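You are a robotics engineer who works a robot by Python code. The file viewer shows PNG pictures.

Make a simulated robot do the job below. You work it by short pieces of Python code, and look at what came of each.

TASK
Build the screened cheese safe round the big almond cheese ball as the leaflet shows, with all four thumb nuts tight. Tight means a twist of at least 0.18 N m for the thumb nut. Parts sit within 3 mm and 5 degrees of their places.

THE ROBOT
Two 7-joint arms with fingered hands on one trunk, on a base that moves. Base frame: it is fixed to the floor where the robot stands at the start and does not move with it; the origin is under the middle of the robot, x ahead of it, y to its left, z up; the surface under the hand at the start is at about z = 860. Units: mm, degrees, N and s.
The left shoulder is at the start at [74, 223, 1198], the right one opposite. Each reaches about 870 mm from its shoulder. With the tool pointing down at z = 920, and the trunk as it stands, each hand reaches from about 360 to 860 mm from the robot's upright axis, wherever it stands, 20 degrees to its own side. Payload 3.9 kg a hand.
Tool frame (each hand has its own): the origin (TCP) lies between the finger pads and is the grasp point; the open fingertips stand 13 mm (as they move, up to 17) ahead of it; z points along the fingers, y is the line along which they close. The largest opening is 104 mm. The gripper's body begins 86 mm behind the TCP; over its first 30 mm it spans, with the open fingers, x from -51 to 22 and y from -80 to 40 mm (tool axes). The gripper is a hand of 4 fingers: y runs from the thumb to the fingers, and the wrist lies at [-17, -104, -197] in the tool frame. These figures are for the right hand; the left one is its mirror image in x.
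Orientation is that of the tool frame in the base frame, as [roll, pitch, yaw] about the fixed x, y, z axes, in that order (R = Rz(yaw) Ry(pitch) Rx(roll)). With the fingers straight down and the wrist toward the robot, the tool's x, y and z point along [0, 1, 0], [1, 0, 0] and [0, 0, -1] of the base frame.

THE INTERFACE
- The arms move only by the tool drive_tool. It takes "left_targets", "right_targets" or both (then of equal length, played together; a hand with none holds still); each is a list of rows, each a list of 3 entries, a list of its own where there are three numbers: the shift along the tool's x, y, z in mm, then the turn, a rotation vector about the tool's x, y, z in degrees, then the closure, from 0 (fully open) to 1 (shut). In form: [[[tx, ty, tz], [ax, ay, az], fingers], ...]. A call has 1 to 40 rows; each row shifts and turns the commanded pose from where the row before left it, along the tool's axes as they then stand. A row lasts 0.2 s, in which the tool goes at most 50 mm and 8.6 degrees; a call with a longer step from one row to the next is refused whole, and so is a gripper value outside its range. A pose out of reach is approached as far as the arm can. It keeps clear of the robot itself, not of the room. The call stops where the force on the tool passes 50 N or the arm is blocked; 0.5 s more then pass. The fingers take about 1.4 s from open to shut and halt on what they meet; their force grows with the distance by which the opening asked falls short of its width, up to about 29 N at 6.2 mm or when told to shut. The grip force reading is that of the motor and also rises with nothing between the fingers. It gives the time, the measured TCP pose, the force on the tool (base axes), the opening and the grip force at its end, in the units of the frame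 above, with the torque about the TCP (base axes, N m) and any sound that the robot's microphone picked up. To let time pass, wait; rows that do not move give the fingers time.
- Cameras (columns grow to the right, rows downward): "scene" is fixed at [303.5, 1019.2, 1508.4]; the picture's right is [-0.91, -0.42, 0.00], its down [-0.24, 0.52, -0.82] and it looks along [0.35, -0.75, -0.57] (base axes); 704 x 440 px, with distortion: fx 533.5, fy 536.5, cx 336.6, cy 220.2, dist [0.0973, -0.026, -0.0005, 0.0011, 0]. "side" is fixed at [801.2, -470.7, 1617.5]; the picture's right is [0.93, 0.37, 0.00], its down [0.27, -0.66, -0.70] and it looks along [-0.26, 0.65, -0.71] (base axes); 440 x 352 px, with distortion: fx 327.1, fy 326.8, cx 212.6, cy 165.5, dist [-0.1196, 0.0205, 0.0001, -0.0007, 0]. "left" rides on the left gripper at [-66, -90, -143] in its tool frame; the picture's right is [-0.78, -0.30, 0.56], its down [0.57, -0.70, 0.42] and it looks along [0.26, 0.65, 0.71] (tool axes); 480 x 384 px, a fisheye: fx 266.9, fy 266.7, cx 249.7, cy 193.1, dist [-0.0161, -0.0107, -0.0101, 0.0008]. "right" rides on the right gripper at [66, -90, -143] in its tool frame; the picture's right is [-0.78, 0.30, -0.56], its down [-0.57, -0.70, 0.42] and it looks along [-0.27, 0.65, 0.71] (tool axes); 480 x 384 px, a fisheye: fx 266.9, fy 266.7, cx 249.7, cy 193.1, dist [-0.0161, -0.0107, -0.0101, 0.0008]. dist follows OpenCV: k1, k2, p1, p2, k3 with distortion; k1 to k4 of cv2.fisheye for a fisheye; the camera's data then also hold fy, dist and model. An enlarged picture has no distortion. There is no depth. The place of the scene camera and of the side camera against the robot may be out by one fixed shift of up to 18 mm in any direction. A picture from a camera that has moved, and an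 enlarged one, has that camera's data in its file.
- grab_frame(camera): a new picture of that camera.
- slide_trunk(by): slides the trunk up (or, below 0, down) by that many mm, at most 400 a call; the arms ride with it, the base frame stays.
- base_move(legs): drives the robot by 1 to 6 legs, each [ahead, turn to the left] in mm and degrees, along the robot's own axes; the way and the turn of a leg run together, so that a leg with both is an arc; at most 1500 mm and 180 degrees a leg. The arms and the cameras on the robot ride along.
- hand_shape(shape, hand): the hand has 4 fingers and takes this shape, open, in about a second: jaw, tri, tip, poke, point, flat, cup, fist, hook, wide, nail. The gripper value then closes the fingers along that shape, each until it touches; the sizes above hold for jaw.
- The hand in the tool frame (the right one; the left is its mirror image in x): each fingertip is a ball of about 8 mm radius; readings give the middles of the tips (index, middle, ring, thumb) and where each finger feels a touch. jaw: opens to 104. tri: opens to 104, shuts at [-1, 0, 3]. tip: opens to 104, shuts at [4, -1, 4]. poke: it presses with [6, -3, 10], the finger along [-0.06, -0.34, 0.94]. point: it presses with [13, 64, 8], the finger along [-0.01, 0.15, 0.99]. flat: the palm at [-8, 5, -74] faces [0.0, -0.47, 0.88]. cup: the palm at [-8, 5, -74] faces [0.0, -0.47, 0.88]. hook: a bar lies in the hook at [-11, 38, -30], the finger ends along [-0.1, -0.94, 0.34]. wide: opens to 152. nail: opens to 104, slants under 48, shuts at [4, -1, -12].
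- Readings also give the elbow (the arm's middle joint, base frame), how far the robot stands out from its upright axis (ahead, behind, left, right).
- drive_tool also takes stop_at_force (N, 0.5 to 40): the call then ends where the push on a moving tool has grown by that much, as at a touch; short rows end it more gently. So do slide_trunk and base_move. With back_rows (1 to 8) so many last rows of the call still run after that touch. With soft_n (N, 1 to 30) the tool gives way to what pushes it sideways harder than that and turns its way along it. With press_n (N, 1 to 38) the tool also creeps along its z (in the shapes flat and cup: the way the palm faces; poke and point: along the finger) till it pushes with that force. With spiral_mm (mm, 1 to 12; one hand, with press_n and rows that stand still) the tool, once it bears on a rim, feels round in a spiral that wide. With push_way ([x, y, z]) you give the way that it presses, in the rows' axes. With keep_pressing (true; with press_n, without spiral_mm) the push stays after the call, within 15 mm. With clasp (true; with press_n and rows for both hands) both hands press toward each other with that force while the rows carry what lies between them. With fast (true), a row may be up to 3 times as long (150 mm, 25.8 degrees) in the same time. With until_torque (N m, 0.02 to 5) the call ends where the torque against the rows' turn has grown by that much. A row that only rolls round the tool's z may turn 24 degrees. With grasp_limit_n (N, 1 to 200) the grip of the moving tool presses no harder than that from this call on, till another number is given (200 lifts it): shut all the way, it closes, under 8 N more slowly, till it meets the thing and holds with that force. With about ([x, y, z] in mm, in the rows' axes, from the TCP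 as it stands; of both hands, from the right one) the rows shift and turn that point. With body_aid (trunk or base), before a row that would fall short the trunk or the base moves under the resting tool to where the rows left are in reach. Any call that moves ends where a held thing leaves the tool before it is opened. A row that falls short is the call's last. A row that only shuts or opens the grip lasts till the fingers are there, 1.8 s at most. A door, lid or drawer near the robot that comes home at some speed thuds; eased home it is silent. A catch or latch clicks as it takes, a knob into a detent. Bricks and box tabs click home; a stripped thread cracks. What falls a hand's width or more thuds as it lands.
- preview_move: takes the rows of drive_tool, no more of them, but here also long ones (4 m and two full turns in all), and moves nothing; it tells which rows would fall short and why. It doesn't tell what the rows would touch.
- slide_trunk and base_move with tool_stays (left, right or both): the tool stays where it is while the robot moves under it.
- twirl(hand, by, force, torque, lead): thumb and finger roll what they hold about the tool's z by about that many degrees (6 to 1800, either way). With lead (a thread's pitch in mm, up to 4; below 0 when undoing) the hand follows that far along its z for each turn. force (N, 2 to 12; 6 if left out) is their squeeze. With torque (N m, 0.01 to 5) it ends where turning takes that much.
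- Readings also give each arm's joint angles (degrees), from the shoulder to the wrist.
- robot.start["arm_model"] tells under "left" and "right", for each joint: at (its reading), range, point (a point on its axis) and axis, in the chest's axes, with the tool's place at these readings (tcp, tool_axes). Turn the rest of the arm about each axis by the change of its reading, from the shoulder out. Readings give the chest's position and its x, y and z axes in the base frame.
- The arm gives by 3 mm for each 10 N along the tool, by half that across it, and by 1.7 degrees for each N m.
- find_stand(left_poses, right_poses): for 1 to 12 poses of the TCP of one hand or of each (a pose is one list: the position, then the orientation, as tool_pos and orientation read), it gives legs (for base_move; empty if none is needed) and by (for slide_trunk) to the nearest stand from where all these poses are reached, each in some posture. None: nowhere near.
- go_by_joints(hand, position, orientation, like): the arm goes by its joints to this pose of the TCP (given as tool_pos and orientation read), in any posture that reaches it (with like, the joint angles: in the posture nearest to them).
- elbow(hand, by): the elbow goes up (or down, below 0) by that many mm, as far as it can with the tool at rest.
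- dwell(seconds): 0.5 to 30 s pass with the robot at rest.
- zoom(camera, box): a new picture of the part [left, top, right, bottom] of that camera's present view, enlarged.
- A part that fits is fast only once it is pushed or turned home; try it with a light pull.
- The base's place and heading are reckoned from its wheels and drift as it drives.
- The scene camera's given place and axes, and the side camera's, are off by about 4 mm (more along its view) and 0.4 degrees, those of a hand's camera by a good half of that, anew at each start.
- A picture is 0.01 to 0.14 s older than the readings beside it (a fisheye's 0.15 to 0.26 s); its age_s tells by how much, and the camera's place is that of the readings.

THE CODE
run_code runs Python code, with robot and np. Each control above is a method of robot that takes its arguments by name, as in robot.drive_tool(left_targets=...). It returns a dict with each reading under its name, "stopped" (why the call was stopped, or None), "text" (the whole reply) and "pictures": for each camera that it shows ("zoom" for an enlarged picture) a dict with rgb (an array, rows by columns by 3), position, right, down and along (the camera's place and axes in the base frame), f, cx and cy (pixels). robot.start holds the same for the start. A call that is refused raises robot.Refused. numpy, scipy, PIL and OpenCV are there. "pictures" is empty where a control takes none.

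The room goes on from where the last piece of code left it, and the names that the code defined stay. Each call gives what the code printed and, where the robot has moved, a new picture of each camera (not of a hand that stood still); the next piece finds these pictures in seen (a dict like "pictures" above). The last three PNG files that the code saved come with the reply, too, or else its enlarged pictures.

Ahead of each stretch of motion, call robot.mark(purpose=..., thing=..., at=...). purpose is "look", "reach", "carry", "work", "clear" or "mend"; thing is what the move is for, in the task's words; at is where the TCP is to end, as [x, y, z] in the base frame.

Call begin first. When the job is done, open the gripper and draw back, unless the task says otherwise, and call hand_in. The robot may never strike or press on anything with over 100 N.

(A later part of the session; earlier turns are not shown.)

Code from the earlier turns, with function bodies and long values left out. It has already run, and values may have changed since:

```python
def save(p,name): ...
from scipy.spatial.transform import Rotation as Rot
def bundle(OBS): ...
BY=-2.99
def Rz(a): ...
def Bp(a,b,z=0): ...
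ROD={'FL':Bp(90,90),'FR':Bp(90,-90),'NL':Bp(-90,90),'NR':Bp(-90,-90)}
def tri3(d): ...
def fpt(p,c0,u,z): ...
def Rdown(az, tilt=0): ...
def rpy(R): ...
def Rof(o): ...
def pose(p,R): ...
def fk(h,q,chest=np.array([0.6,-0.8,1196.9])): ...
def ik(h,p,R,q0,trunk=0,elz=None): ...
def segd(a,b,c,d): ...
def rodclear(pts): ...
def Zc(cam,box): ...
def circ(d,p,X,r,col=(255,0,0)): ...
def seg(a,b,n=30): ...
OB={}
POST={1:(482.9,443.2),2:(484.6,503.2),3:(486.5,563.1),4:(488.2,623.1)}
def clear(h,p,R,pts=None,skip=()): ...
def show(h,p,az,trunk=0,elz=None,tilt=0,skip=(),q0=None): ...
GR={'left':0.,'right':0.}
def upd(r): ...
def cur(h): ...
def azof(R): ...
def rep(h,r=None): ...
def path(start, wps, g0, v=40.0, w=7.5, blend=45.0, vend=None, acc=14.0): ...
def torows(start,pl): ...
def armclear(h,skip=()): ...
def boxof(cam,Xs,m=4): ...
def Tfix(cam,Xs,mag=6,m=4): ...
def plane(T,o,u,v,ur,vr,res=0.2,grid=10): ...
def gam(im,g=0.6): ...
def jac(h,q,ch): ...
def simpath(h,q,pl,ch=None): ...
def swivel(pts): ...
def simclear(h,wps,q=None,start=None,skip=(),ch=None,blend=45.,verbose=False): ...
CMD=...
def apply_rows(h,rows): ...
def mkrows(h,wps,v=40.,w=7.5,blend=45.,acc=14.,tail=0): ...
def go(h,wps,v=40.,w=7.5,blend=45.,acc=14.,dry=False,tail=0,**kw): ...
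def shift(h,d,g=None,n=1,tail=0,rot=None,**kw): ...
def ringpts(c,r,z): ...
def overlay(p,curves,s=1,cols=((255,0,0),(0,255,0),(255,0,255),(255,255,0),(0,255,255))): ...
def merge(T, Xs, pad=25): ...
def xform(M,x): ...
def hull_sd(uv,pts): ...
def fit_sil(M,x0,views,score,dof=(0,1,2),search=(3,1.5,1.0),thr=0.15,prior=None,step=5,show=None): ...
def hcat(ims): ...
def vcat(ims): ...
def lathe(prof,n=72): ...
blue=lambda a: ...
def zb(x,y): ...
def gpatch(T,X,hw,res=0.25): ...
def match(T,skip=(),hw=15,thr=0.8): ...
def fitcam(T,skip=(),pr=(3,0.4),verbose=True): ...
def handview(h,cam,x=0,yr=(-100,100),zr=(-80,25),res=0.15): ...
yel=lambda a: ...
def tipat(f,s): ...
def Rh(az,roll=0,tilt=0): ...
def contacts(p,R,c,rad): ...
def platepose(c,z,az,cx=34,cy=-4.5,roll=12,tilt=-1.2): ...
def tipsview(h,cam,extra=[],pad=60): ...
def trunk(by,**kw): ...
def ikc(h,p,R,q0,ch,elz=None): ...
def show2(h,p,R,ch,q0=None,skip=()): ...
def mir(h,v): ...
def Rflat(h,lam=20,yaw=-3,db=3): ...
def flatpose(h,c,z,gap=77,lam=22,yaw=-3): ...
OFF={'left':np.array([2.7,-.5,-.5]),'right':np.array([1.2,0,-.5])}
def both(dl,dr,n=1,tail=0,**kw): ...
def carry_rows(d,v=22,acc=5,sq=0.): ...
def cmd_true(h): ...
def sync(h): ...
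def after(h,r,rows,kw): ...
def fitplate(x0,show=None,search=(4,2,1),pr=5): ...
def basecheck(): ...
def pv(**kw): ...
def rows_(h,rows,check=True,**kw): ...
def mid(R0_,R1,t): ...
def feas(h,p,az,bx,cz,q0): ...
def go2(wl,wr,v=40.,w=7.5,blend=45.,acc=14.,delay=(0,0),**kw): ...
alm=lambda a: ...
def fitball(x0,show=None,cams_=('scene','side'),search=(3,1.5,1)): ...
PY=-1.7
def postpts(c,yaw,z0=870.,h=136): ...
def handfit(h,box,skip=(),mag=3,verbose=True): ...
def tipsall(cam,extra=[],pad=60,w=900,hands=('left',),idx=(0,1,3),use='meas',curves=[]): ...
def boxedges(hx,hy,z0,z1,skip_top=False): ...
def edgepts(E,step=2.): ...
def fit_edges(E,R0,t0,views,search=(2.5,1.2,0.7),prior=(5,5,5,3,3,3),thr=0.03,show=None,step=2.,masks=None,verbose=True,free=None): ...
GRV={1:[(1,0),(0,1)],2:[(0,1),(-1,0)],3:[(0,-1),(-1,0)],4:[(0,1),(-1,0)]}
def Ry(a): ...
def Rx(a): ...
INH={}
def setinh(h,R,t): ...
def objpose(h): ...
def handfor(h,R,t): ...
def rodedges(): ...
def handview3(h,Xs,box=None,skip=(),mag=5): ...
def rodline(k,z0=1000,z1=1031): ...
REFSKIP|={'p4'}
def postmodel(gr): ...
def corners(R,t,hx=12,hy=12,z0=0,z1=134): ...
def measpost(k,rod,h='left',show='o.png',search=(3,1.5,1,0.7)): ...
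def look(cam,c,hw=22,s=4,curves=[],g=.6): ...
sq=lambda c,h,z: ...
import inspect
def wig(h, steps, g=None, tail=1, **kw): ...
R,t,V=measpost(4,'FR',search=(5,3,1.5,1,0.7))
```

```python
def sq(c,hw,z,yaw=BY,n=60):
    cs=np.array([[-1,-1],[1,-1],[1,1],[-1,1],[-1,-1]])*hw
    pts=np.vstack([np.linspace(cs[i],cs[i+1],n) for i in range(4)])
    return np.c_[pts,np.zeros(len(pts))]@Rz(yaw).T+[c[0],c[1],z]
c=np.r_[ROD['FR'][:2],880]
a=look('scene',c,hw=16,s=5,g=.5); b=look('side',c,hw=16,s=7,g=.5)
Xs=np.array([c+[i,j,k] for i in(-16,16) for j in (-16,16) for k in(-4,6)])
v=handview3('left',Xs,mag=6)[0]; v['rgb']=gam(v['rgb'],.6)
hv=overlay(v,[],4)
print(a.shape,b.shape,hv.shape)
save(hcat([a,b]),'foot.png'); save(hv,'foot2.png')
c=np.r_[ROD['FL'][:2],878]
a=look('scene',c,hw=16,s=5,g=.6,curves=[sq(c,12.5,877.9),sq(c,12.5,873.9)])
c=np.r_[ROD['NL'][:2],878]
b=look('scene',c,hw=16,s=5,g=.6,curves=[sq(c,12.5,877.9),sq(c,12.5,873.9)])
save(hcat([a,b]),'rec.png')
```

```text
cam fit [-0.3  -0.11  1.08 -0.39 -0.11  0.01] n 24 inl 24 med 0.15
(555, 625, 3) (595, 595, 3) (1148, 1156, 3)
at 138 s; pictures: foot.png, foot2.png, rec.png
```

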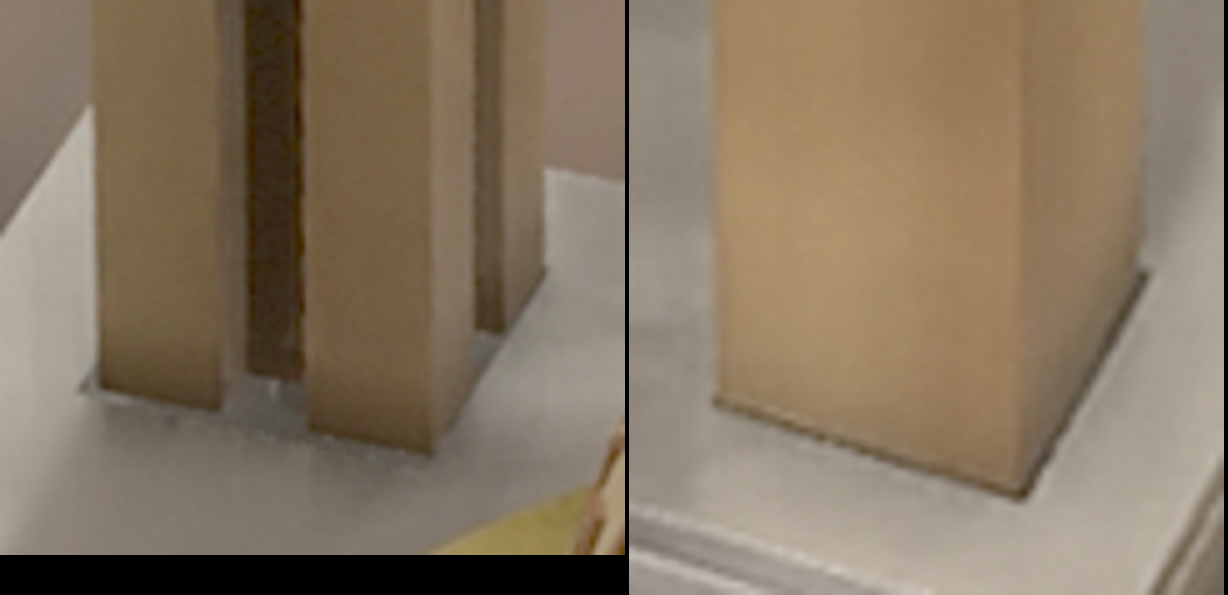

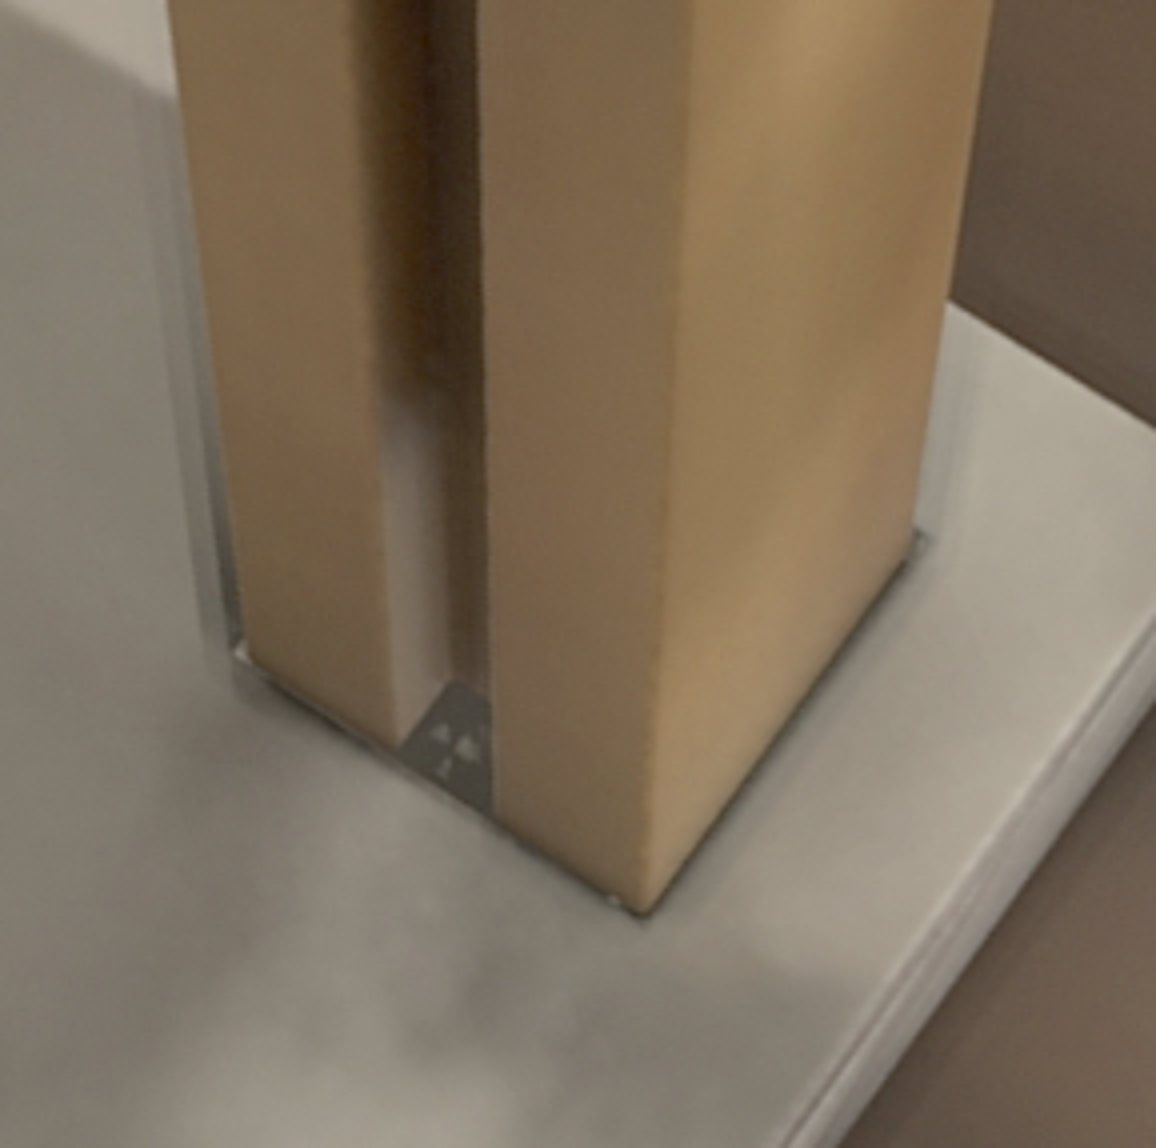

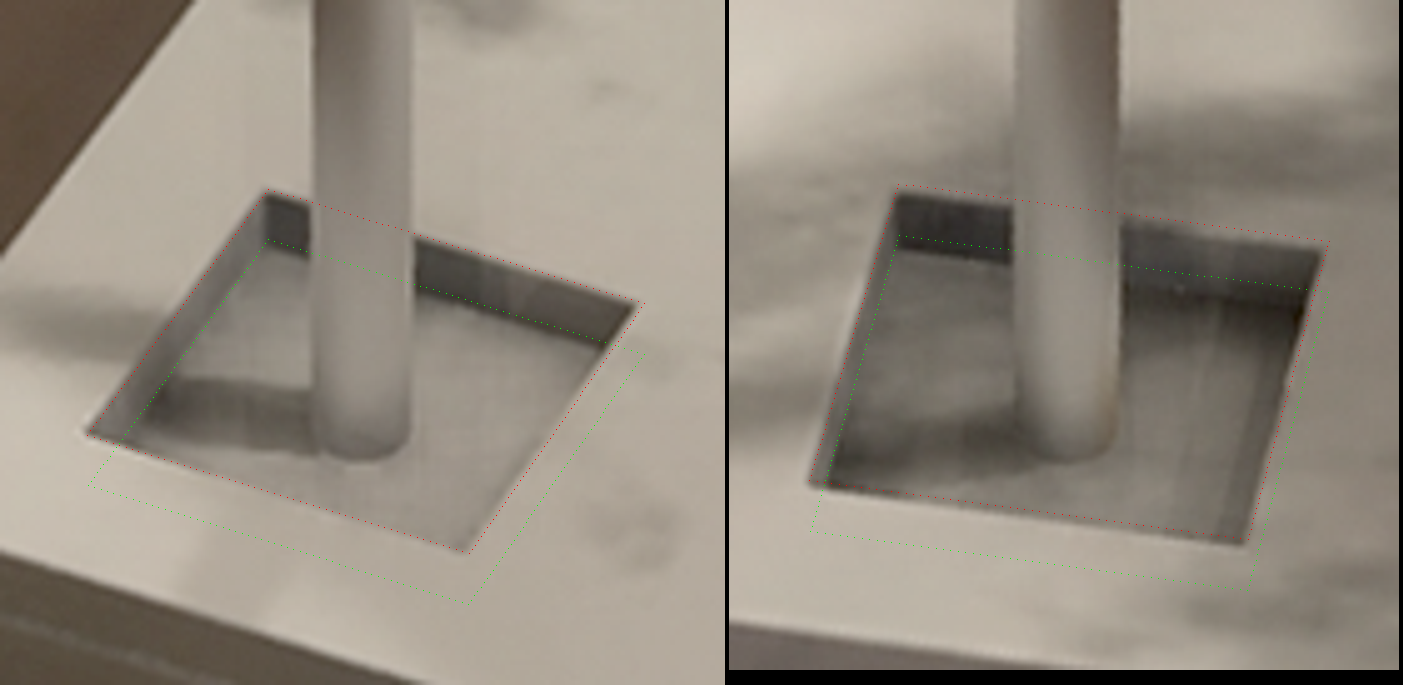

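```python
wig('left',[([0.2,0.4,0.8],[0.6,-0.8,-0.8])]*3+[([0,0,0],[0,0,2]),([0,0,0],[0,0,2]),([0,0,0],[0,0,-2]),([0,0,0],[0,0,-2]),([0,0,0],[0,0,1.2]),([0,0,0],[0,0,1.2]),([0,0,0],[0,0,-0.4])],tail=3,press_n=2.5)
R,t,V=measpost(4,'FR',search=(5,3,1.5,1,0.7))
print('top minus rod',t+R[:,2]*134-ROD['FR'])
```

```text
resync; cmd was [569.79 165.91 988.98]
left t 141.1 pos [569.  164.  989.3] az -5.09 zax [ 0.86 -0.48] F [-2.9, -1.2, 1.9] T [0.02, -0.01, 0.01] w 17.2 gf 12.4 stop None
   q [40.0, 57.9, -60.5, 109.0, 29.4, -58.6, 64.0] el [211.6, 434.1, 1222.7] chest [-36.1, 0.3, 1330.5] tips [[-7.5, 15.1, 3.7], [11.1, 14.8, 4.4], [29.8, -3.6, -63.7], [-0.5, -17.3, 2.9]]
   > left_mean force: [-2.75, -1.3, 1.21]
   > left_touch: [[-7.0, 11.0, 2.9], [10.7, 8.7, 3.9], -, [-0.6, -14.3, 1.9]]
   > right_mean force: [0.11, 0.12, -0.26]
   > left joints allow a turn about the tool's z of: [210.0, -100.0]
   cmd [569.51 166.37 987.61] meas-cmd [-0.51 -2.37  1.69]
cam fit [-0.39  0.48  2.89 -0.31 -0.06 -0.02] n 23 inl 23 med 0.14
origin [567.83 168.77 876.05] rot [-0.19 -0.03 -2.63] inl [(448, 501), (195, 244), (256, 334)]
bottom minus rod [  0.6    0.45 876.05]
top minus rod [   0.55    0.89 1010.05]
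at 141 s; pictures: scene, side, o.png
```

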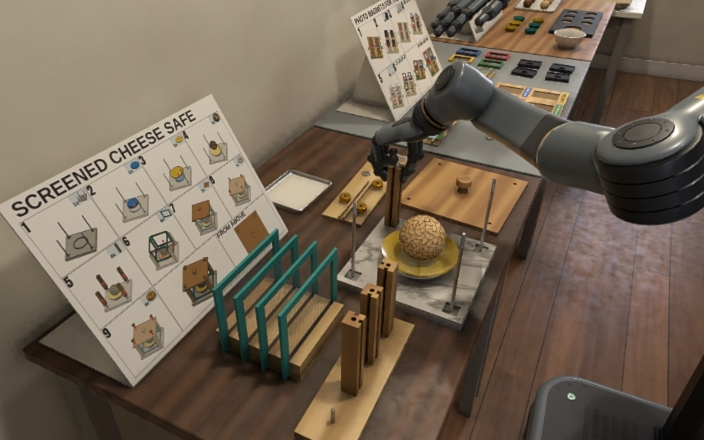

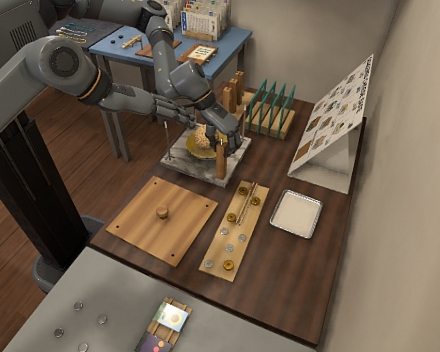

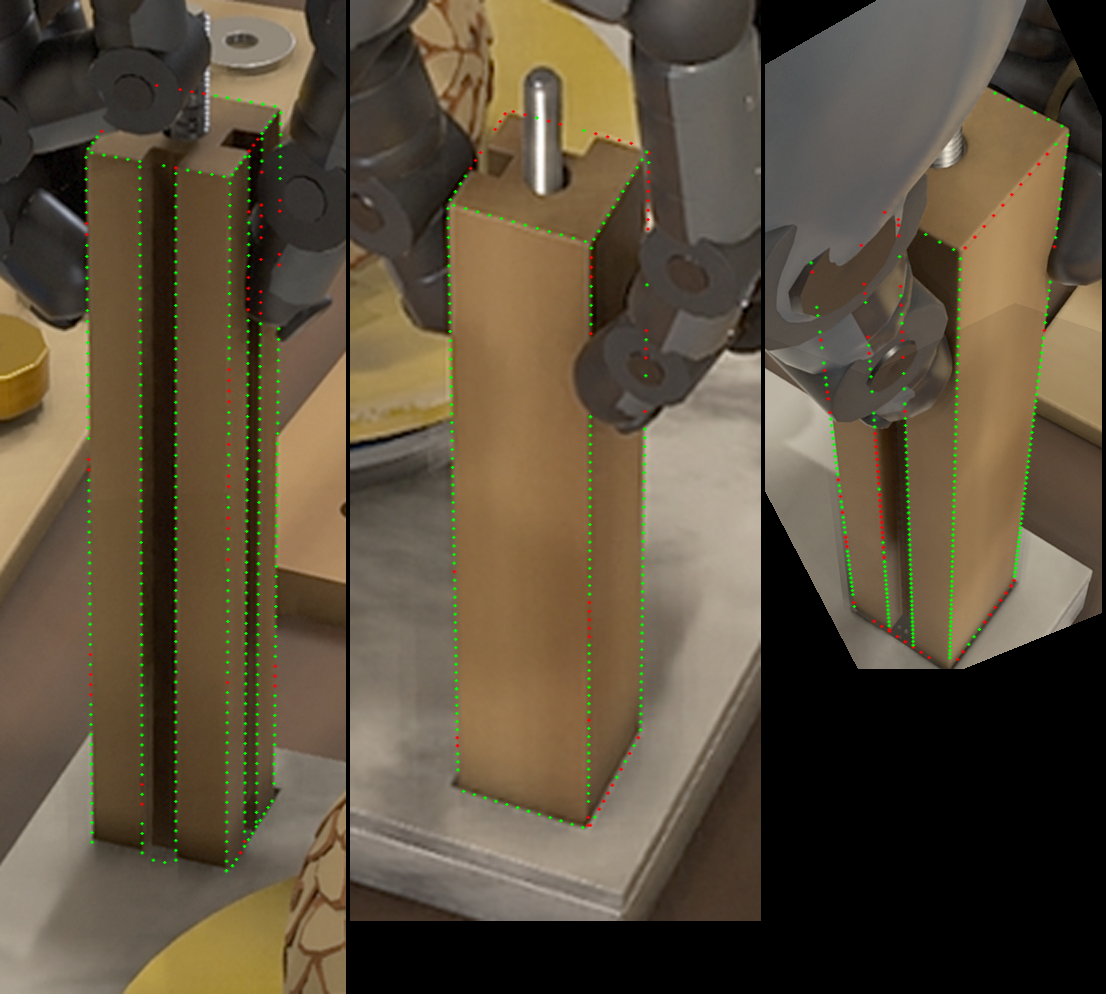

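```python
shift('left',[-1.2,-0.6,-4.5],n=3,tail=2,stop_at_force=6)
def postmodel_top(gr):
    E=[]
    for a,b,ns in postmodel(gr):
        a=np.array(a,float); b=np.array(b,float)
        if a[2]<1 and b[2]<1: continue
        a=a.copy(); b=b.copy()
        if a[2]<1: a[2]=6
        if b[2]<1: b[2]=6
        E.append((a,b,ns))
    return E
def meastop(k,rod,R=None,t=None,hand=None,show='o.png',search=(4,2.5,1.5,1,0.7)):
    if R is None: R,t=objpose('left')
    Xs=np.vstack([corners(R,t),t-[0,0,5]])
    V=[merge(Tfix(c,Xs,m=6),Xs,30) for c in('scene','side')]
    if hand: V.append(handview3(hand,Xs)[0])
    R,t=fit_edges(postmodel_top(GRV[k]),R,t,V,show=show,search=search); print('bottom minus rod',t-ROD[rod],'top',t+R[:,2]*134-ROD[rod]); return R,t
R,t=meastop(4,'FR',Rz(-3),np.r_[ROD['FR'][:2],874.6],hand='left')
```

```text
left t 142.4 pos [567.9 164.3 985.4] az -5.19 zax [ 1.16 -0.51] F [-1.3, -0.2, 3.0] T [-0.01, 0.01, 0.03] w 17.4 gf 12.4 stop None
   q [39.6, 57.7, -60.6, 108.7, 28.6, -58.3, 64.2] el [212.5, 434.8, 1220.7] chest [-35.1, -0.4, 1330.4] tips [[-8.2, 15.4, 4.0], [11.1, 14.8, 4.4], [29.8, -3.6, -63.7], [-0.7, -17.4, 1.8]]
   > left_mean force: [-1.91, -0.51, 3.77]
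   > left_touch: [[-7.7, 10.2, 4.1], [10.8, 9.3, 3.9], -, [0.1, -14.1, 3.4]]
   > right_mean force: [0.02, 0.03, 0.28]
   > left joints allow a turn about the tool's z of: [200.0, -110.0]
   cmd [568.31 165.77 983.11] meas-cmd [-0.41 -1.47  2.29]
cam fit [-0.95  0.04  1.14 -0.29 -0.11  0.05] n 23 inl 23 med 0.12
origin [567.91 168.73 873.9 ] rot [-0.17 -0.09 -2.52] inl [(429, 469), (158, 207), (224, 299)]
bottom minus rod [  0.68   0.41 873.9 ] top [   0.48    0.81 1007.89]
at 142 s; pictures: scene, left, side, o.png
```

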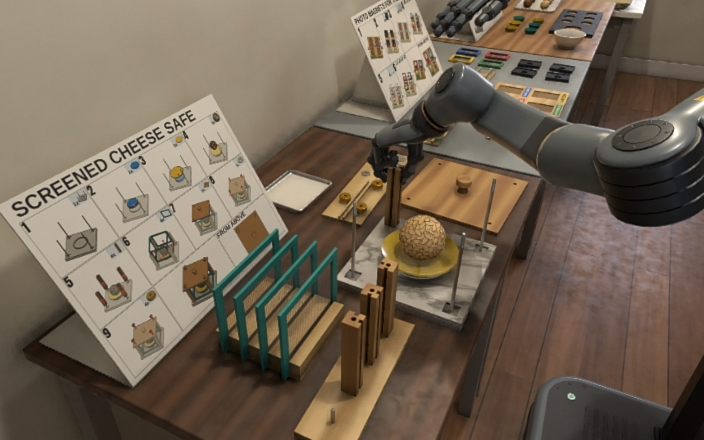

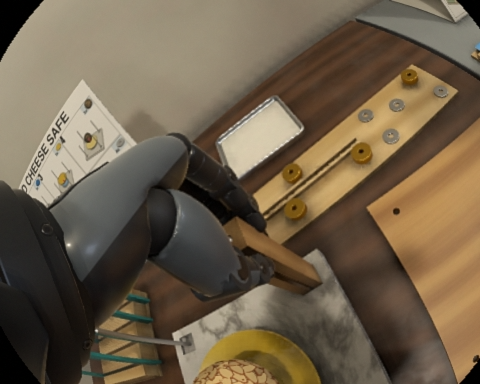

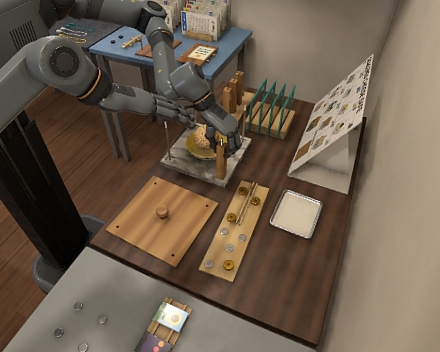

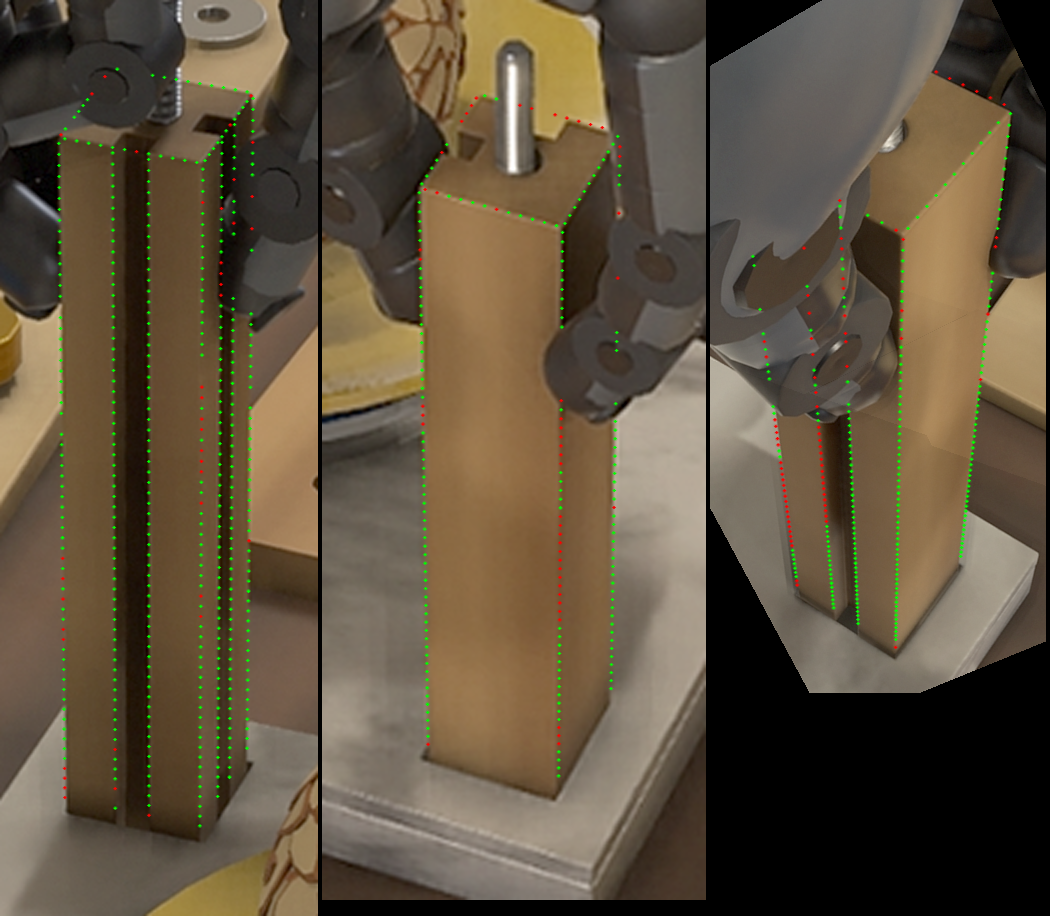

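```python
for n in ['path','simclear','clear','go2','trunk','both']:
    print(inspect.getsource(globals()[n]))
print(OB); print(POST,PY,OFF,CMD['left'][0],GR)
```

```text
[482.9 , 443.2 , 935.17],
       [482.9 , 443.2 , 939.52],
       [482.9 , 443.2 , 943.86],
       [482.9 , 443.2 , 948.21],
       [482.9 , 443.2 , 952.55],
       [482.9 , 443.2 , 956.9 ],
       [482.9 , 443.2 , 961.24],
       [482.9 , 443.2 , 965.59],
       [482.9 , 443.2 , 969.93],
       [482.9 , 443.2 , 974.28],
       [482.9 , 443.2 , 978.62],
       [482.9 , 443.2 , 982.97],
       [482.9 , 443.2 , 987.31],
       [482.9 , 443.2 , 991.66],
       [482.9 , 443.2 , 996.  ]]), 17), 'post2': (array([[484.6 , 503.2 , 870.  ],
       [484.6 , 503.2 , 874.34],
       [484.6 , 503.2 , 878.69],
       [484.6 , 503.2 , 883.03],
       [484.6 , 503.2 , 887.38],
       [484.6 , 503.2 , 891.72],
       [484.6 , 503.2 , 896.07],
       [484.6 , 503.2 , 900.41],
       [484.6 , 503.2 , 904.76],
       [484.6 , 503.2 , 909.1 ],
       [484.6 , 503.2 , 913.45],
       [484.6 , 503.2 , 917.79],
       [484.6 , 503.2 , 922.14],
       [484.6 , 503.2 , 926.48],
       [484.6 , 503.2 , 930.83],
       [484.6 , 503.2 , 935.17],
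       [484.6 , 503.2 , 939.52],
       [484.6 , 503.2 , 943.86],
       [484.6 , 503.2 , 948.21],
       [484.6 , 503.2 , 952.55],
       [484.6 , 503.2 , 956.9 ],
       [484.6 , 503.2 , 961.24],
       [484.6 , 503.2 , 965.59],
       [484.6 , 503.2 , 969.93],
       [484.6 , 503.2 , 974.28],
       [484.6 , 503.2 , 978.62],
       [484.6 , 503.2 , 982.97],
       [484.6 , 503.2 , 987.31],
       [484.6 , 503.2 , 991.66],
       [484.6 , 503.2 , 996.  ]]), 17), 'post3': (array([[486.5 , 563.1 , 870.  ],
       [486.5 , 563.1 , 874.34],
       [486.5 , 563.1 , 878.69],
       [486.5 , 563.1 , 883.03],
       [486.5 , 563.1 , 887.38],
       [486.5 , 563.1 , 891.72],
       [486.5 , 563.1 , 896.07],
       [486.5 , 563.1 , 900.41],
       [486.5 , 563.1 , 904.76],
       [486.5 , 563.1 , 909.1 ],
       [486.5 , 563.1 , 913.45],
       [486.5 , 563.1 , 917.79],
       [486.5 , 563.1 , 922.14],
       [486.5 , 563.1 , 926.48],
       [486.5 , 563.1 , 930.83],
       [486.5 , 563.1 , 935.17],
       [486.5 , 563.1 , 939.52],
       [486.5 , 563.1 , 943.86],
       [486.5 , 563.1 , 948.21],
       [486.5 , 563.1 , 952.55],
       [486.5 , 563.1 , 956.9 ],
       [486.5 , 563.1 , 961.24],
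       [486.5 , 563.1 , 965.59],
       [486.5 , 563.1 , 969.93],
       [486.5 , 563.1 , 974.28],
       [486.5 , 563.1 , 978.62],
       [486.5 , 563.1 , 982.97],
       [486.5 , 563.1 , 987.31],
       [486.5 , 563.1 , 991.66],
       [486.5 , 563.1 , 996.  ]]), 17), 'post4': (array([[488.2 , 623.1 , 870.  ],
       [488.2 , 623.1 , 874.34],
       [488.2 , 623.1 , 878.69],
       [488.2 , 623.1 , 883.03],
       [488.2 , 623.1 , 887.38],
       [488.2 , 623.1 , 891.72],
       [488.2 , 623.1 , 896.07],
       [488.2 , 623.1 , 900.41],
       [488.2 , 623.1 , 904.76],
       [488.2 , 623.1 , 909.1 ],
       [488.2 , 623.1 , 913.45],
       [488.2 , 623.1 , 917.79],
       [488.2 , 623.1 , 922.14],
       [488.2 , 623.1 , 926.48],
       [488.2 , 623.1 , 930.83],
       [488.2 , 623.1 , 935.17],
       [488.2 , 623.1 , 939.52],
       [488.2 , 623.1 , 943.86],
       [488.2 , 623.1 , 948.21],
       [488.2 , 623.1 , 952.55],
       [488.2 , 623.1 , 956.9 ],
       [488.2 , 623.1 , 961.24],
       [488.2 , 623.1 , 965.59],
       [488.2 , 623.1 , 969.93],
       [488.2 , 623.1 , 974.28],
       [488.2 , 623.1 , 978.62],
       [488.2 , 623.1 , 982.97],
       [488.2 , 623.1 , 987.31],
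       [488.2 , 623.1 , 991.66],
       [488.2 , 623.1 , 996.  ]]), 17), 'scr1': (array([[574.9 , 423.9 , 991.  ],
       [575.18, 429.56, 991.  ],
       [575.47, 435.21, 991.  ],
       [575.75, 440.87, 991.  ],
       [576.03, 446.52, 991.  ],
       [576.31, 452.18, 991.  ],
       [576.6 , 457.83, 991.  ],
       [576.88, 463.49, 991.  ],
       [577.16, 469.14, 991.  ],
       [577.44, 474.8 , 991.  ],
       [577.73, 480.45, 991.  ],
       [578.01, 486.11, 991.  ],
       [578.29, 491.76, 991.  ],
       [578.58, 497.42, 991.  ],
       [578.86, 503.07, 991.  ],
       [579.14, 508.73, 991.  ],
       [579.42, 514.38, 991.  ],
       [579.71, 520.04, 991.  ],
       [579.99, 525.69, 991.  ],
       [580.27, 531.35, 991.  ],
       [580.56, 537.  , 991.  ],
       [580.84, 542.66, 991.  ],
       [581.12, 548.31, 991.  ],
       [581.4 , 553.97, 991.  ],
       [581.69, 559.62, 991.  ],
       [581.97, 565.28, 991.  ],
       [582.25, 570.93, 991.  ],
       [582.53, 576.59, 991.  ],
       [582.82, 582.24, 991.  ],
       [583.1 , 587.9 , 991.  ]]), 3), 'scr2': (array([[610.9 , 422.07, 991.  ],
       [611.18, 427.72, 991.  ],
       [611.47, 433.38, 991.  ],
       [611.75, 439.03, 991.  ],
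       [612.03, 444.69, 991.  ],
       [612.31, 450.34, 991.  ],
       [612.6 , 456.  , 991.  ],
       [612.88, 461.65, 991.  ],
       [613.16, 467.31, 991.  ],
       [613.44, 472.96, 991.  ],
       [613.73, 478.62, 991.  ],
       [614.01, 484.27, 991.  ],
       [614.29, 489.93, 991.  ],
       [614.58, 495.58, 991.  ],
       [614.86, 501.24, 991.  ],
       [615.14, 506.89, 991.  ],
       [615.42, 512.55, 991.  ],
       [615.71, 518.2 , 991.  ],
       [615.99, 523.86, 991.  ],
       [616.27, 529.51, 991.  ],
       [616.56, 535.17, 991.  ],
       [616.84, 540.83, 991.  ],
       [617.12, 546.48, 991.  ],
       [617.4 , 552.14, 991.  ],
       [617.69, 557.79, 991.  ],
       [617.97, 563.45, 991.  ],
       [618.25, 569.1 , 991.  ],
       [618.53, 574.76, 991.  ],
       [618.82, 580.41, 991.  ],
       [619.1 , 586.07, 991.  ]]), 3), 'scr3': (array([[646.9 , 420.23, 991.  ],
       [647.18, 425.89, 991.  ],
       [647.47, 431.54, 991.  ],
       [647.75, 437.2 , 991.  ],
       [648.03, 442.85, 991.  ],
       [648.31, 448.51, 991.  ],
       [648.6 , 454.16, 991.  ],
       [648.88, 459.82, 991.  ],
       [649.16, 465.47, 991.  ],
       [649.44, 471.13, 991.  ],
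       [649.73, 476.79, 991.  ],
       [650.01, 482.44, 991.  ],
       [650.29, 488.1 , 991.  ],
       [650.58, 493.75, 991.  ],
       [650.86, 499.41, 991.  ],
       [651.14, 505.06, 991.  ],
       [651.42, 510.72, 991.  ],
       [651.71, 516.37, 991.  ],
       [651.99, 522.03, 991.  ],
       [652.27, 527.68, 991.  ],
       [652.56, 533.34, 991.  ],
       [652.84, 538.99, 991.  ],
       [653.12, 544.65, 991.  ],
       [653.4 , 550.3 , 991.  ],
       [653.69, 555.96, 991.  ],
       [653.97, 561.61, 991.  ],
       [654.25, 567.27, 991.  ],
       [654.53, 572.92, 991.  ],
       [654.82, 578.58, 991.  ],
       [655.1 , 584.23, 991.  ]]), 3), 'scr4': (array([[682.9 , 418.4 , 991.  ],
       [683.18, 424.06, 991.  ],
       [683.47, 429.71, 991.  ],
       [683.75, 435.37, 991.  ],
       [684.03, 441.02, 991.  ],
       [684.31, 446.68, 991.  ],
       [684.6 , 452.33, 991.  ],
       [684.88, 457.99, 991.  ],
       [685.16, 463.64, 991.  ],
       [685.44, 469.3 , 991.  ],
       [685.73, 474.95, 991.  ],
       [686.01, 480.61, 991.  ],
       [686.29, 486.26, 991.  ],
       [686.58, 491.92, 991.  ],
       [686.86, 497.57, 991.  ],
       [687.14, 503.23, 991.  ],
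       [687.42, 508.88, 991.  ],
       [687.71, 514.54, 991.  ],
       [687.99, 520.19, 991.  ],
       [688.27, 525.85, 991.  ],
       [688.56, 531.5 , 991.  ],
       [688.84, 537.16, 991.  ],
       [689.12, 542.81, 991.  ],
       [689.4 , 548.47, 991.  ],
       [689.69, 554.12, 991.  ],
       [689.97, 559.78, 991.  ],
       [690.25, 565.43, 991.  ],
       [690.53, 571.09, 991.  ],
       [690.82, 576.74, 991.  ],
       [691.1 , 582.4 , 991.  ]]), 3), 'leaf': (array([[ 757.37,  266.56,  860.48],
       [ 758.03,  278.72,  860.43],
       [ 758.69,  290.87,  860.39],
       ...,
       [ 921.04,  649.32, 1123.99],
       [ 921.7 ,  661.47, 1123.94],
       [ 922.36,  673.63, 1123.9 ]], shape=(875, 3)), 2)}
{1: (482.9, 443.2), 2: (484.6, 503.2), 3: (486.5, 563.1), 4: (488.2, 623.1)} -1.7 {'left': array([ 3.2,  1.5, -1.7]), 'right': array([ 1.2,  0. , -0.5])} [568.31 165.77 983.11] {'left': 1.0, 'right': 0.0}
at 142 s; pictures: none, as the robot has not moved
```

```python
OB['post4']=(seg([ROD['FR'][0],ROD['FR'][1],878],[ROD['FR'][0],ROD['FR'][1],998],30),17)
p0,R0=CMD['left']; Rp=Rdown(PY)
pk=np.array([POST[3][0]+0.6,POST[3][1]-2.9,977.])
wps=[(p0+[0,0,92],R0,0.62),(np.r_[pk[:2],1068],Rp,0.62),(pk,Rp,0.62)]
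simclear('left',wps,skip=('post4','rodFR','post3'),blend=35)
robot.mark(purpose='clear',thing='post (front right)',at=[float(x) for x in p0+[0,0,92]])
rows_('left',[[[0,0,0],[0,0,0],0.62]])
robot.mark(purpose='reach',thing='second post on the rack',at=[float(x) for x in pk])
go('left',wps,blend=35,tail=1)
ex=[[POST[3][0],POST[3][1],1006],[POST[3][0],POST[3][1],965]]
save(hcat([tipsall('scene',ex,w=700),tipsall('side',ex,w=700)]),'o.png')
```

```text
clear [(49, 'post2', 'knuck', [487.0, 560.0, 977.0]), (61, 'scr1', 'knuck', [487.0, 560.0, 977.0]), (88, 'rodFL', 'knuck', [535.0, 330.0, 1072.0])] 
  end q [ 22.  96. -54.  94.  93. -20.   5.] el [  87.  509. 1352.] margins [ 88.  40.  87.  23.  63.  51. 108.]
left t 144.2 pos [568.7 164.8 985.3] az -5.19 zax [ 1.06 -0.5 ] F [-0.2, 0.3, -0.3] T [0.03, -0.01, 0.02] w 38.2 gf 0.1 stop None
   q [39.6, 57.7, -60.6, 108.7, 28.7, -58.3, 64.2] el [212.5, 434.8, 1220.7] chest [-34.1, 0.8, 1330.6] tips [[-9.2, 26.8, 3.8], [11.0, 27.0, 4.4], [30.1, -7.6, -54.7], [-0.1, -28.9, 2.7]]
   > left_mean force: [-0.71, -0.6, 0.49]
   > right_mean force: [0.24, -0.2, 0.17]
   > left joints allow a turn about the tool's z of: [210.0, -100.0]
   cmd [568.31 165.77 983.11] meas-cmd [ 0.39 -0.97  2.19]
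left t 148.2 pos [487.3 559.6 977.5] az -1.60 zax [0.1 0.1] F [0.5, -0.4, 0.3] T [0.01, 0.02, -0.01] w 38.5 gf 0.0 stop None
   q [21.3, 96.4, -53.3, 94.0, 91.5, -20.1, 6.0] el [86.9, 508.9, 1356.2] chest [-35.1, 0.8, 1331.5] tips [[-9.2, 26.8, 3.8], [11.0, 27.0, 4.4], [30.0, -6.9, -54.3], [0.5, -28.7, 3.3]]
   > left joints allow a turn about the tool's z of: [0.0, 0.0]
   cmd [487.1 560.2 977. ] meas-cmd [ 0.2 -0.6  0.5]
at 148 s; pictures: scene, left, side, o.png
```

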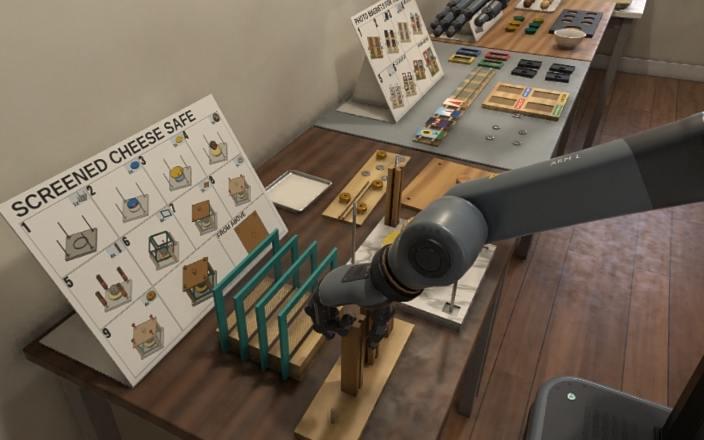

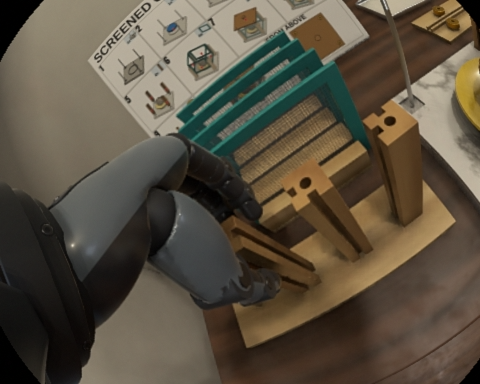

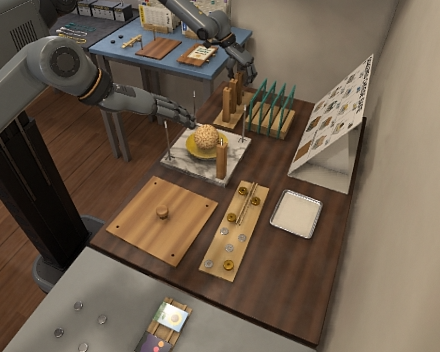

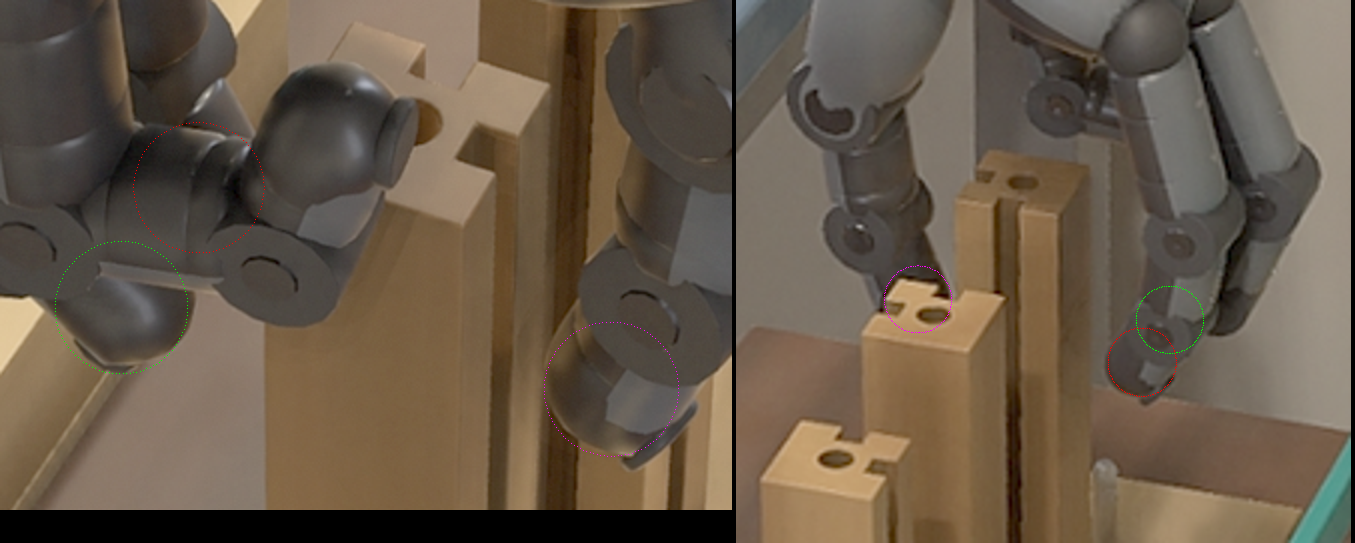

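```python
robot.mark(purpose='reach',thing='second post on the rack',at=[float(x) for x in pk])
rows_('left',[[[0,0,0],[0,0,0],1.0]],grasp_limit_n=12)
REFSKIP.add('p3')
setinh('left',Rz(PY),np.r_[POST[3],872.])
ROD['r3']=np.r_[POST[3],0.]
R,t,V=measpost(3,'r3')
print(INH['left'])
```

```text
left t 149.5 pos [487.5 559.7 977.7] az -1.80 zax [0.  0.1] F [-0.4, 0.0, 0.0] T [0.01, 0.01, 0.06] w 20.6 gf 12.3 stop None
   q [21.3, 96.5, -53.3, 94.0, 91.4, -20.1, 6.1] el [86.9, 508.9, 1356.2] chest [-35.0, 0.8, 1331.5] tips [[-8.1, 17.3, 3.9], [11.1, 16.4, 4.2], [29.8, -6.7, -57.7], [-0.5, -19.7, 3.1]]
   > left_mean force: [-0.19, -0.01, -0.07]
   > left_touch: [[-7.9, 10.9, 4.4], [12.0, 11.0, 2.8], -, [0.2, -12.4, 2.5]]
   > right_mean force: [-0.01, -0.12, -0.1]
   > left joints allow a turn about the tool's z of: [0.0, 0.0]
   cmd [487.1 560.2 977. ] meas-cmd [ 0.4 -0.5  0.7]
cam fit [-0.47 -1.57  2.38 -0.26  0.12  0.14] n 7 inl 7 med 0.12
origin [486.16 564.51 871.5 ] rot [-0.17  1.43 -0.53] inl [(272, 360), (222, 288), (376, 456)]
bottom minus rod [ -0.34   1.41 871.5 ]
(array([[ 0.02,  1.  ,  0.  ],
       [ 1.  , -0.02,  0.02],
       [ 0.02,  0.  , -1.  ]]), array([  4.28,  -1.07, 105.5 ]))
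at 150 s; pictures: scene, left, side, o.png
```

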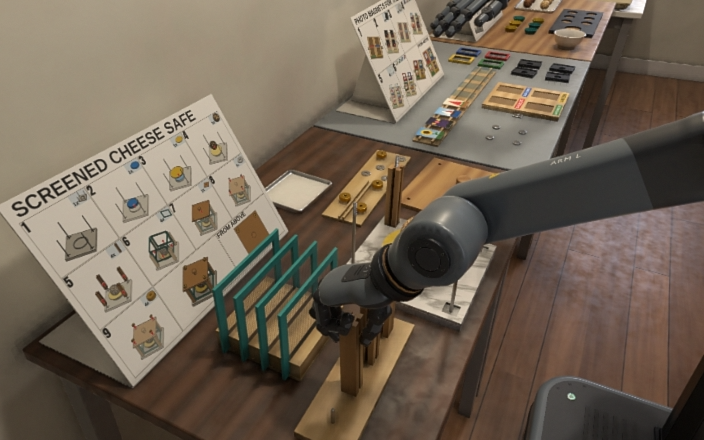

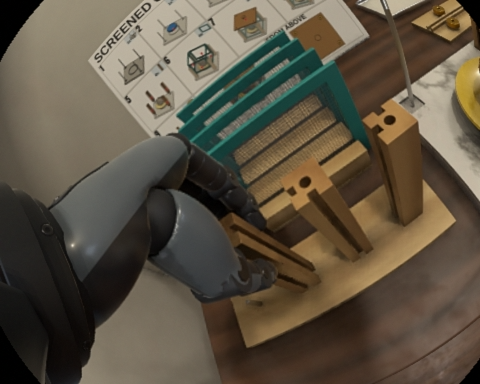

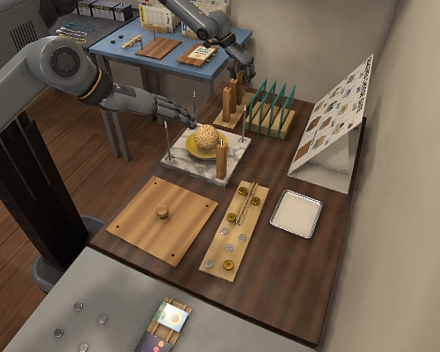

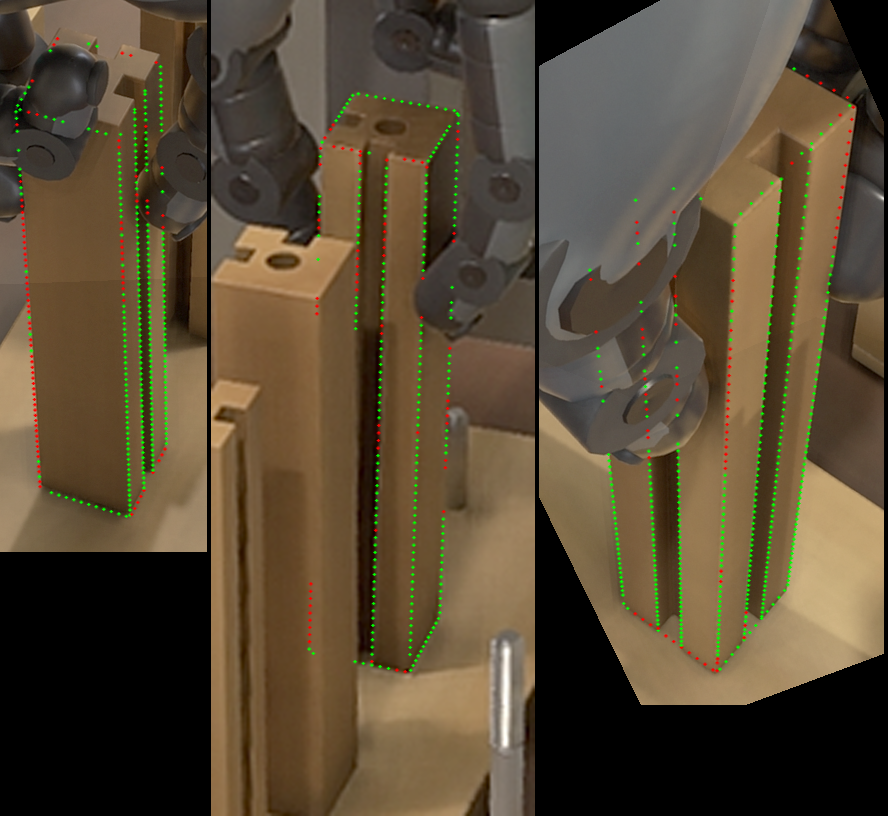

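```python
p0,R0=CMD['left']
ph,Rh=handfor('left',Rz(BY),np.r_[ROD['FL'][:2],1039.])
print(ph,azof(Rh),Rh[:,2]*57.3)
wps=[(p0+[0,0,40],R0,1.),(p0+[0,0,180],R0,1.),(ph+[0,0,14],Rh,1.),(ph,Rh,1.)]
simclear('left',wps,skip=('post3',),blend=35)
robot.mark(purpose='carry',thing='second post to the front-left rod',at=[float(x) for x in ph-[0,0,165]])
go('left',wps,blend=35,tail=2)
R,t,V=measpost(3,'FL',search=(5,3,1.5,1,0.7))
```

```text
[ 574.73  343.57 1144.48] -4.168219299143812 [  1.44   0.09 -57.28]
 clear [(55, 'post2', 'knuck', [487.0, 560.0, 987.0]), (68, 'scr1', 'knuck', [487.0, 560.0, 987.0]), (95, 'scr2', 'knuck', [487.0, 560.0, 987.0])] 
  end q [ 39.  87. -41. 113.  66. -54.  40.] el [ 140.  498. 1340.] margins [ 88.  33.  94.  30.  53.  60. 132.]
left t 153.6 pos [ 574.2  343.8 1144.8] az -4.10 zax [1.41 0.1 ] F [0.4, -0.7, 0.0] T [-0.04, 0.02, -0.02] w 19.5 gf 11.8 stop None
   q [38.7, 87.5, -41.0, 113.6, 65.6, -53.8, 40.4] el [139.6, 498.1, 1341.1] chest [-35.0, 0.5, 1331.1] tips [[-8.1, 17.3, 3.9], [11.1, 16.4, 4.2], [30.6, -4.6, -63.5], [-0.5, -19.7, 3.1]]
   > left_mean force: [0.15, 0.09, -0.36]
   > left_touch: [[-7.5, 10.2, 4.5], [11.1, 10.6, 2.8], -, [0.0, -12.7, 2.9]]
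   > right_mean force: [0.1, -0.02, 0.08]
   > left joints allow a turn about the tool's z of: [180.0, -170.0]
   cmd [ 574.73  343.57 1144.48] meas-cmd [-0.53  0.23  0.32]
cam fit [ 0.3  -4.91  2.23  0.    0.03  0.13] n 9 inl 9 med 0.16
origin [ 575.43  346.57 1040.51] rot [ 0.6   0.33 -3.66] inl [(249, 347), (286, 374), (382, 454)]
bottom minus rod [  -1.19   -1.51 1040.51]
at 154 s; pictures: scene, left, side, o.png
```

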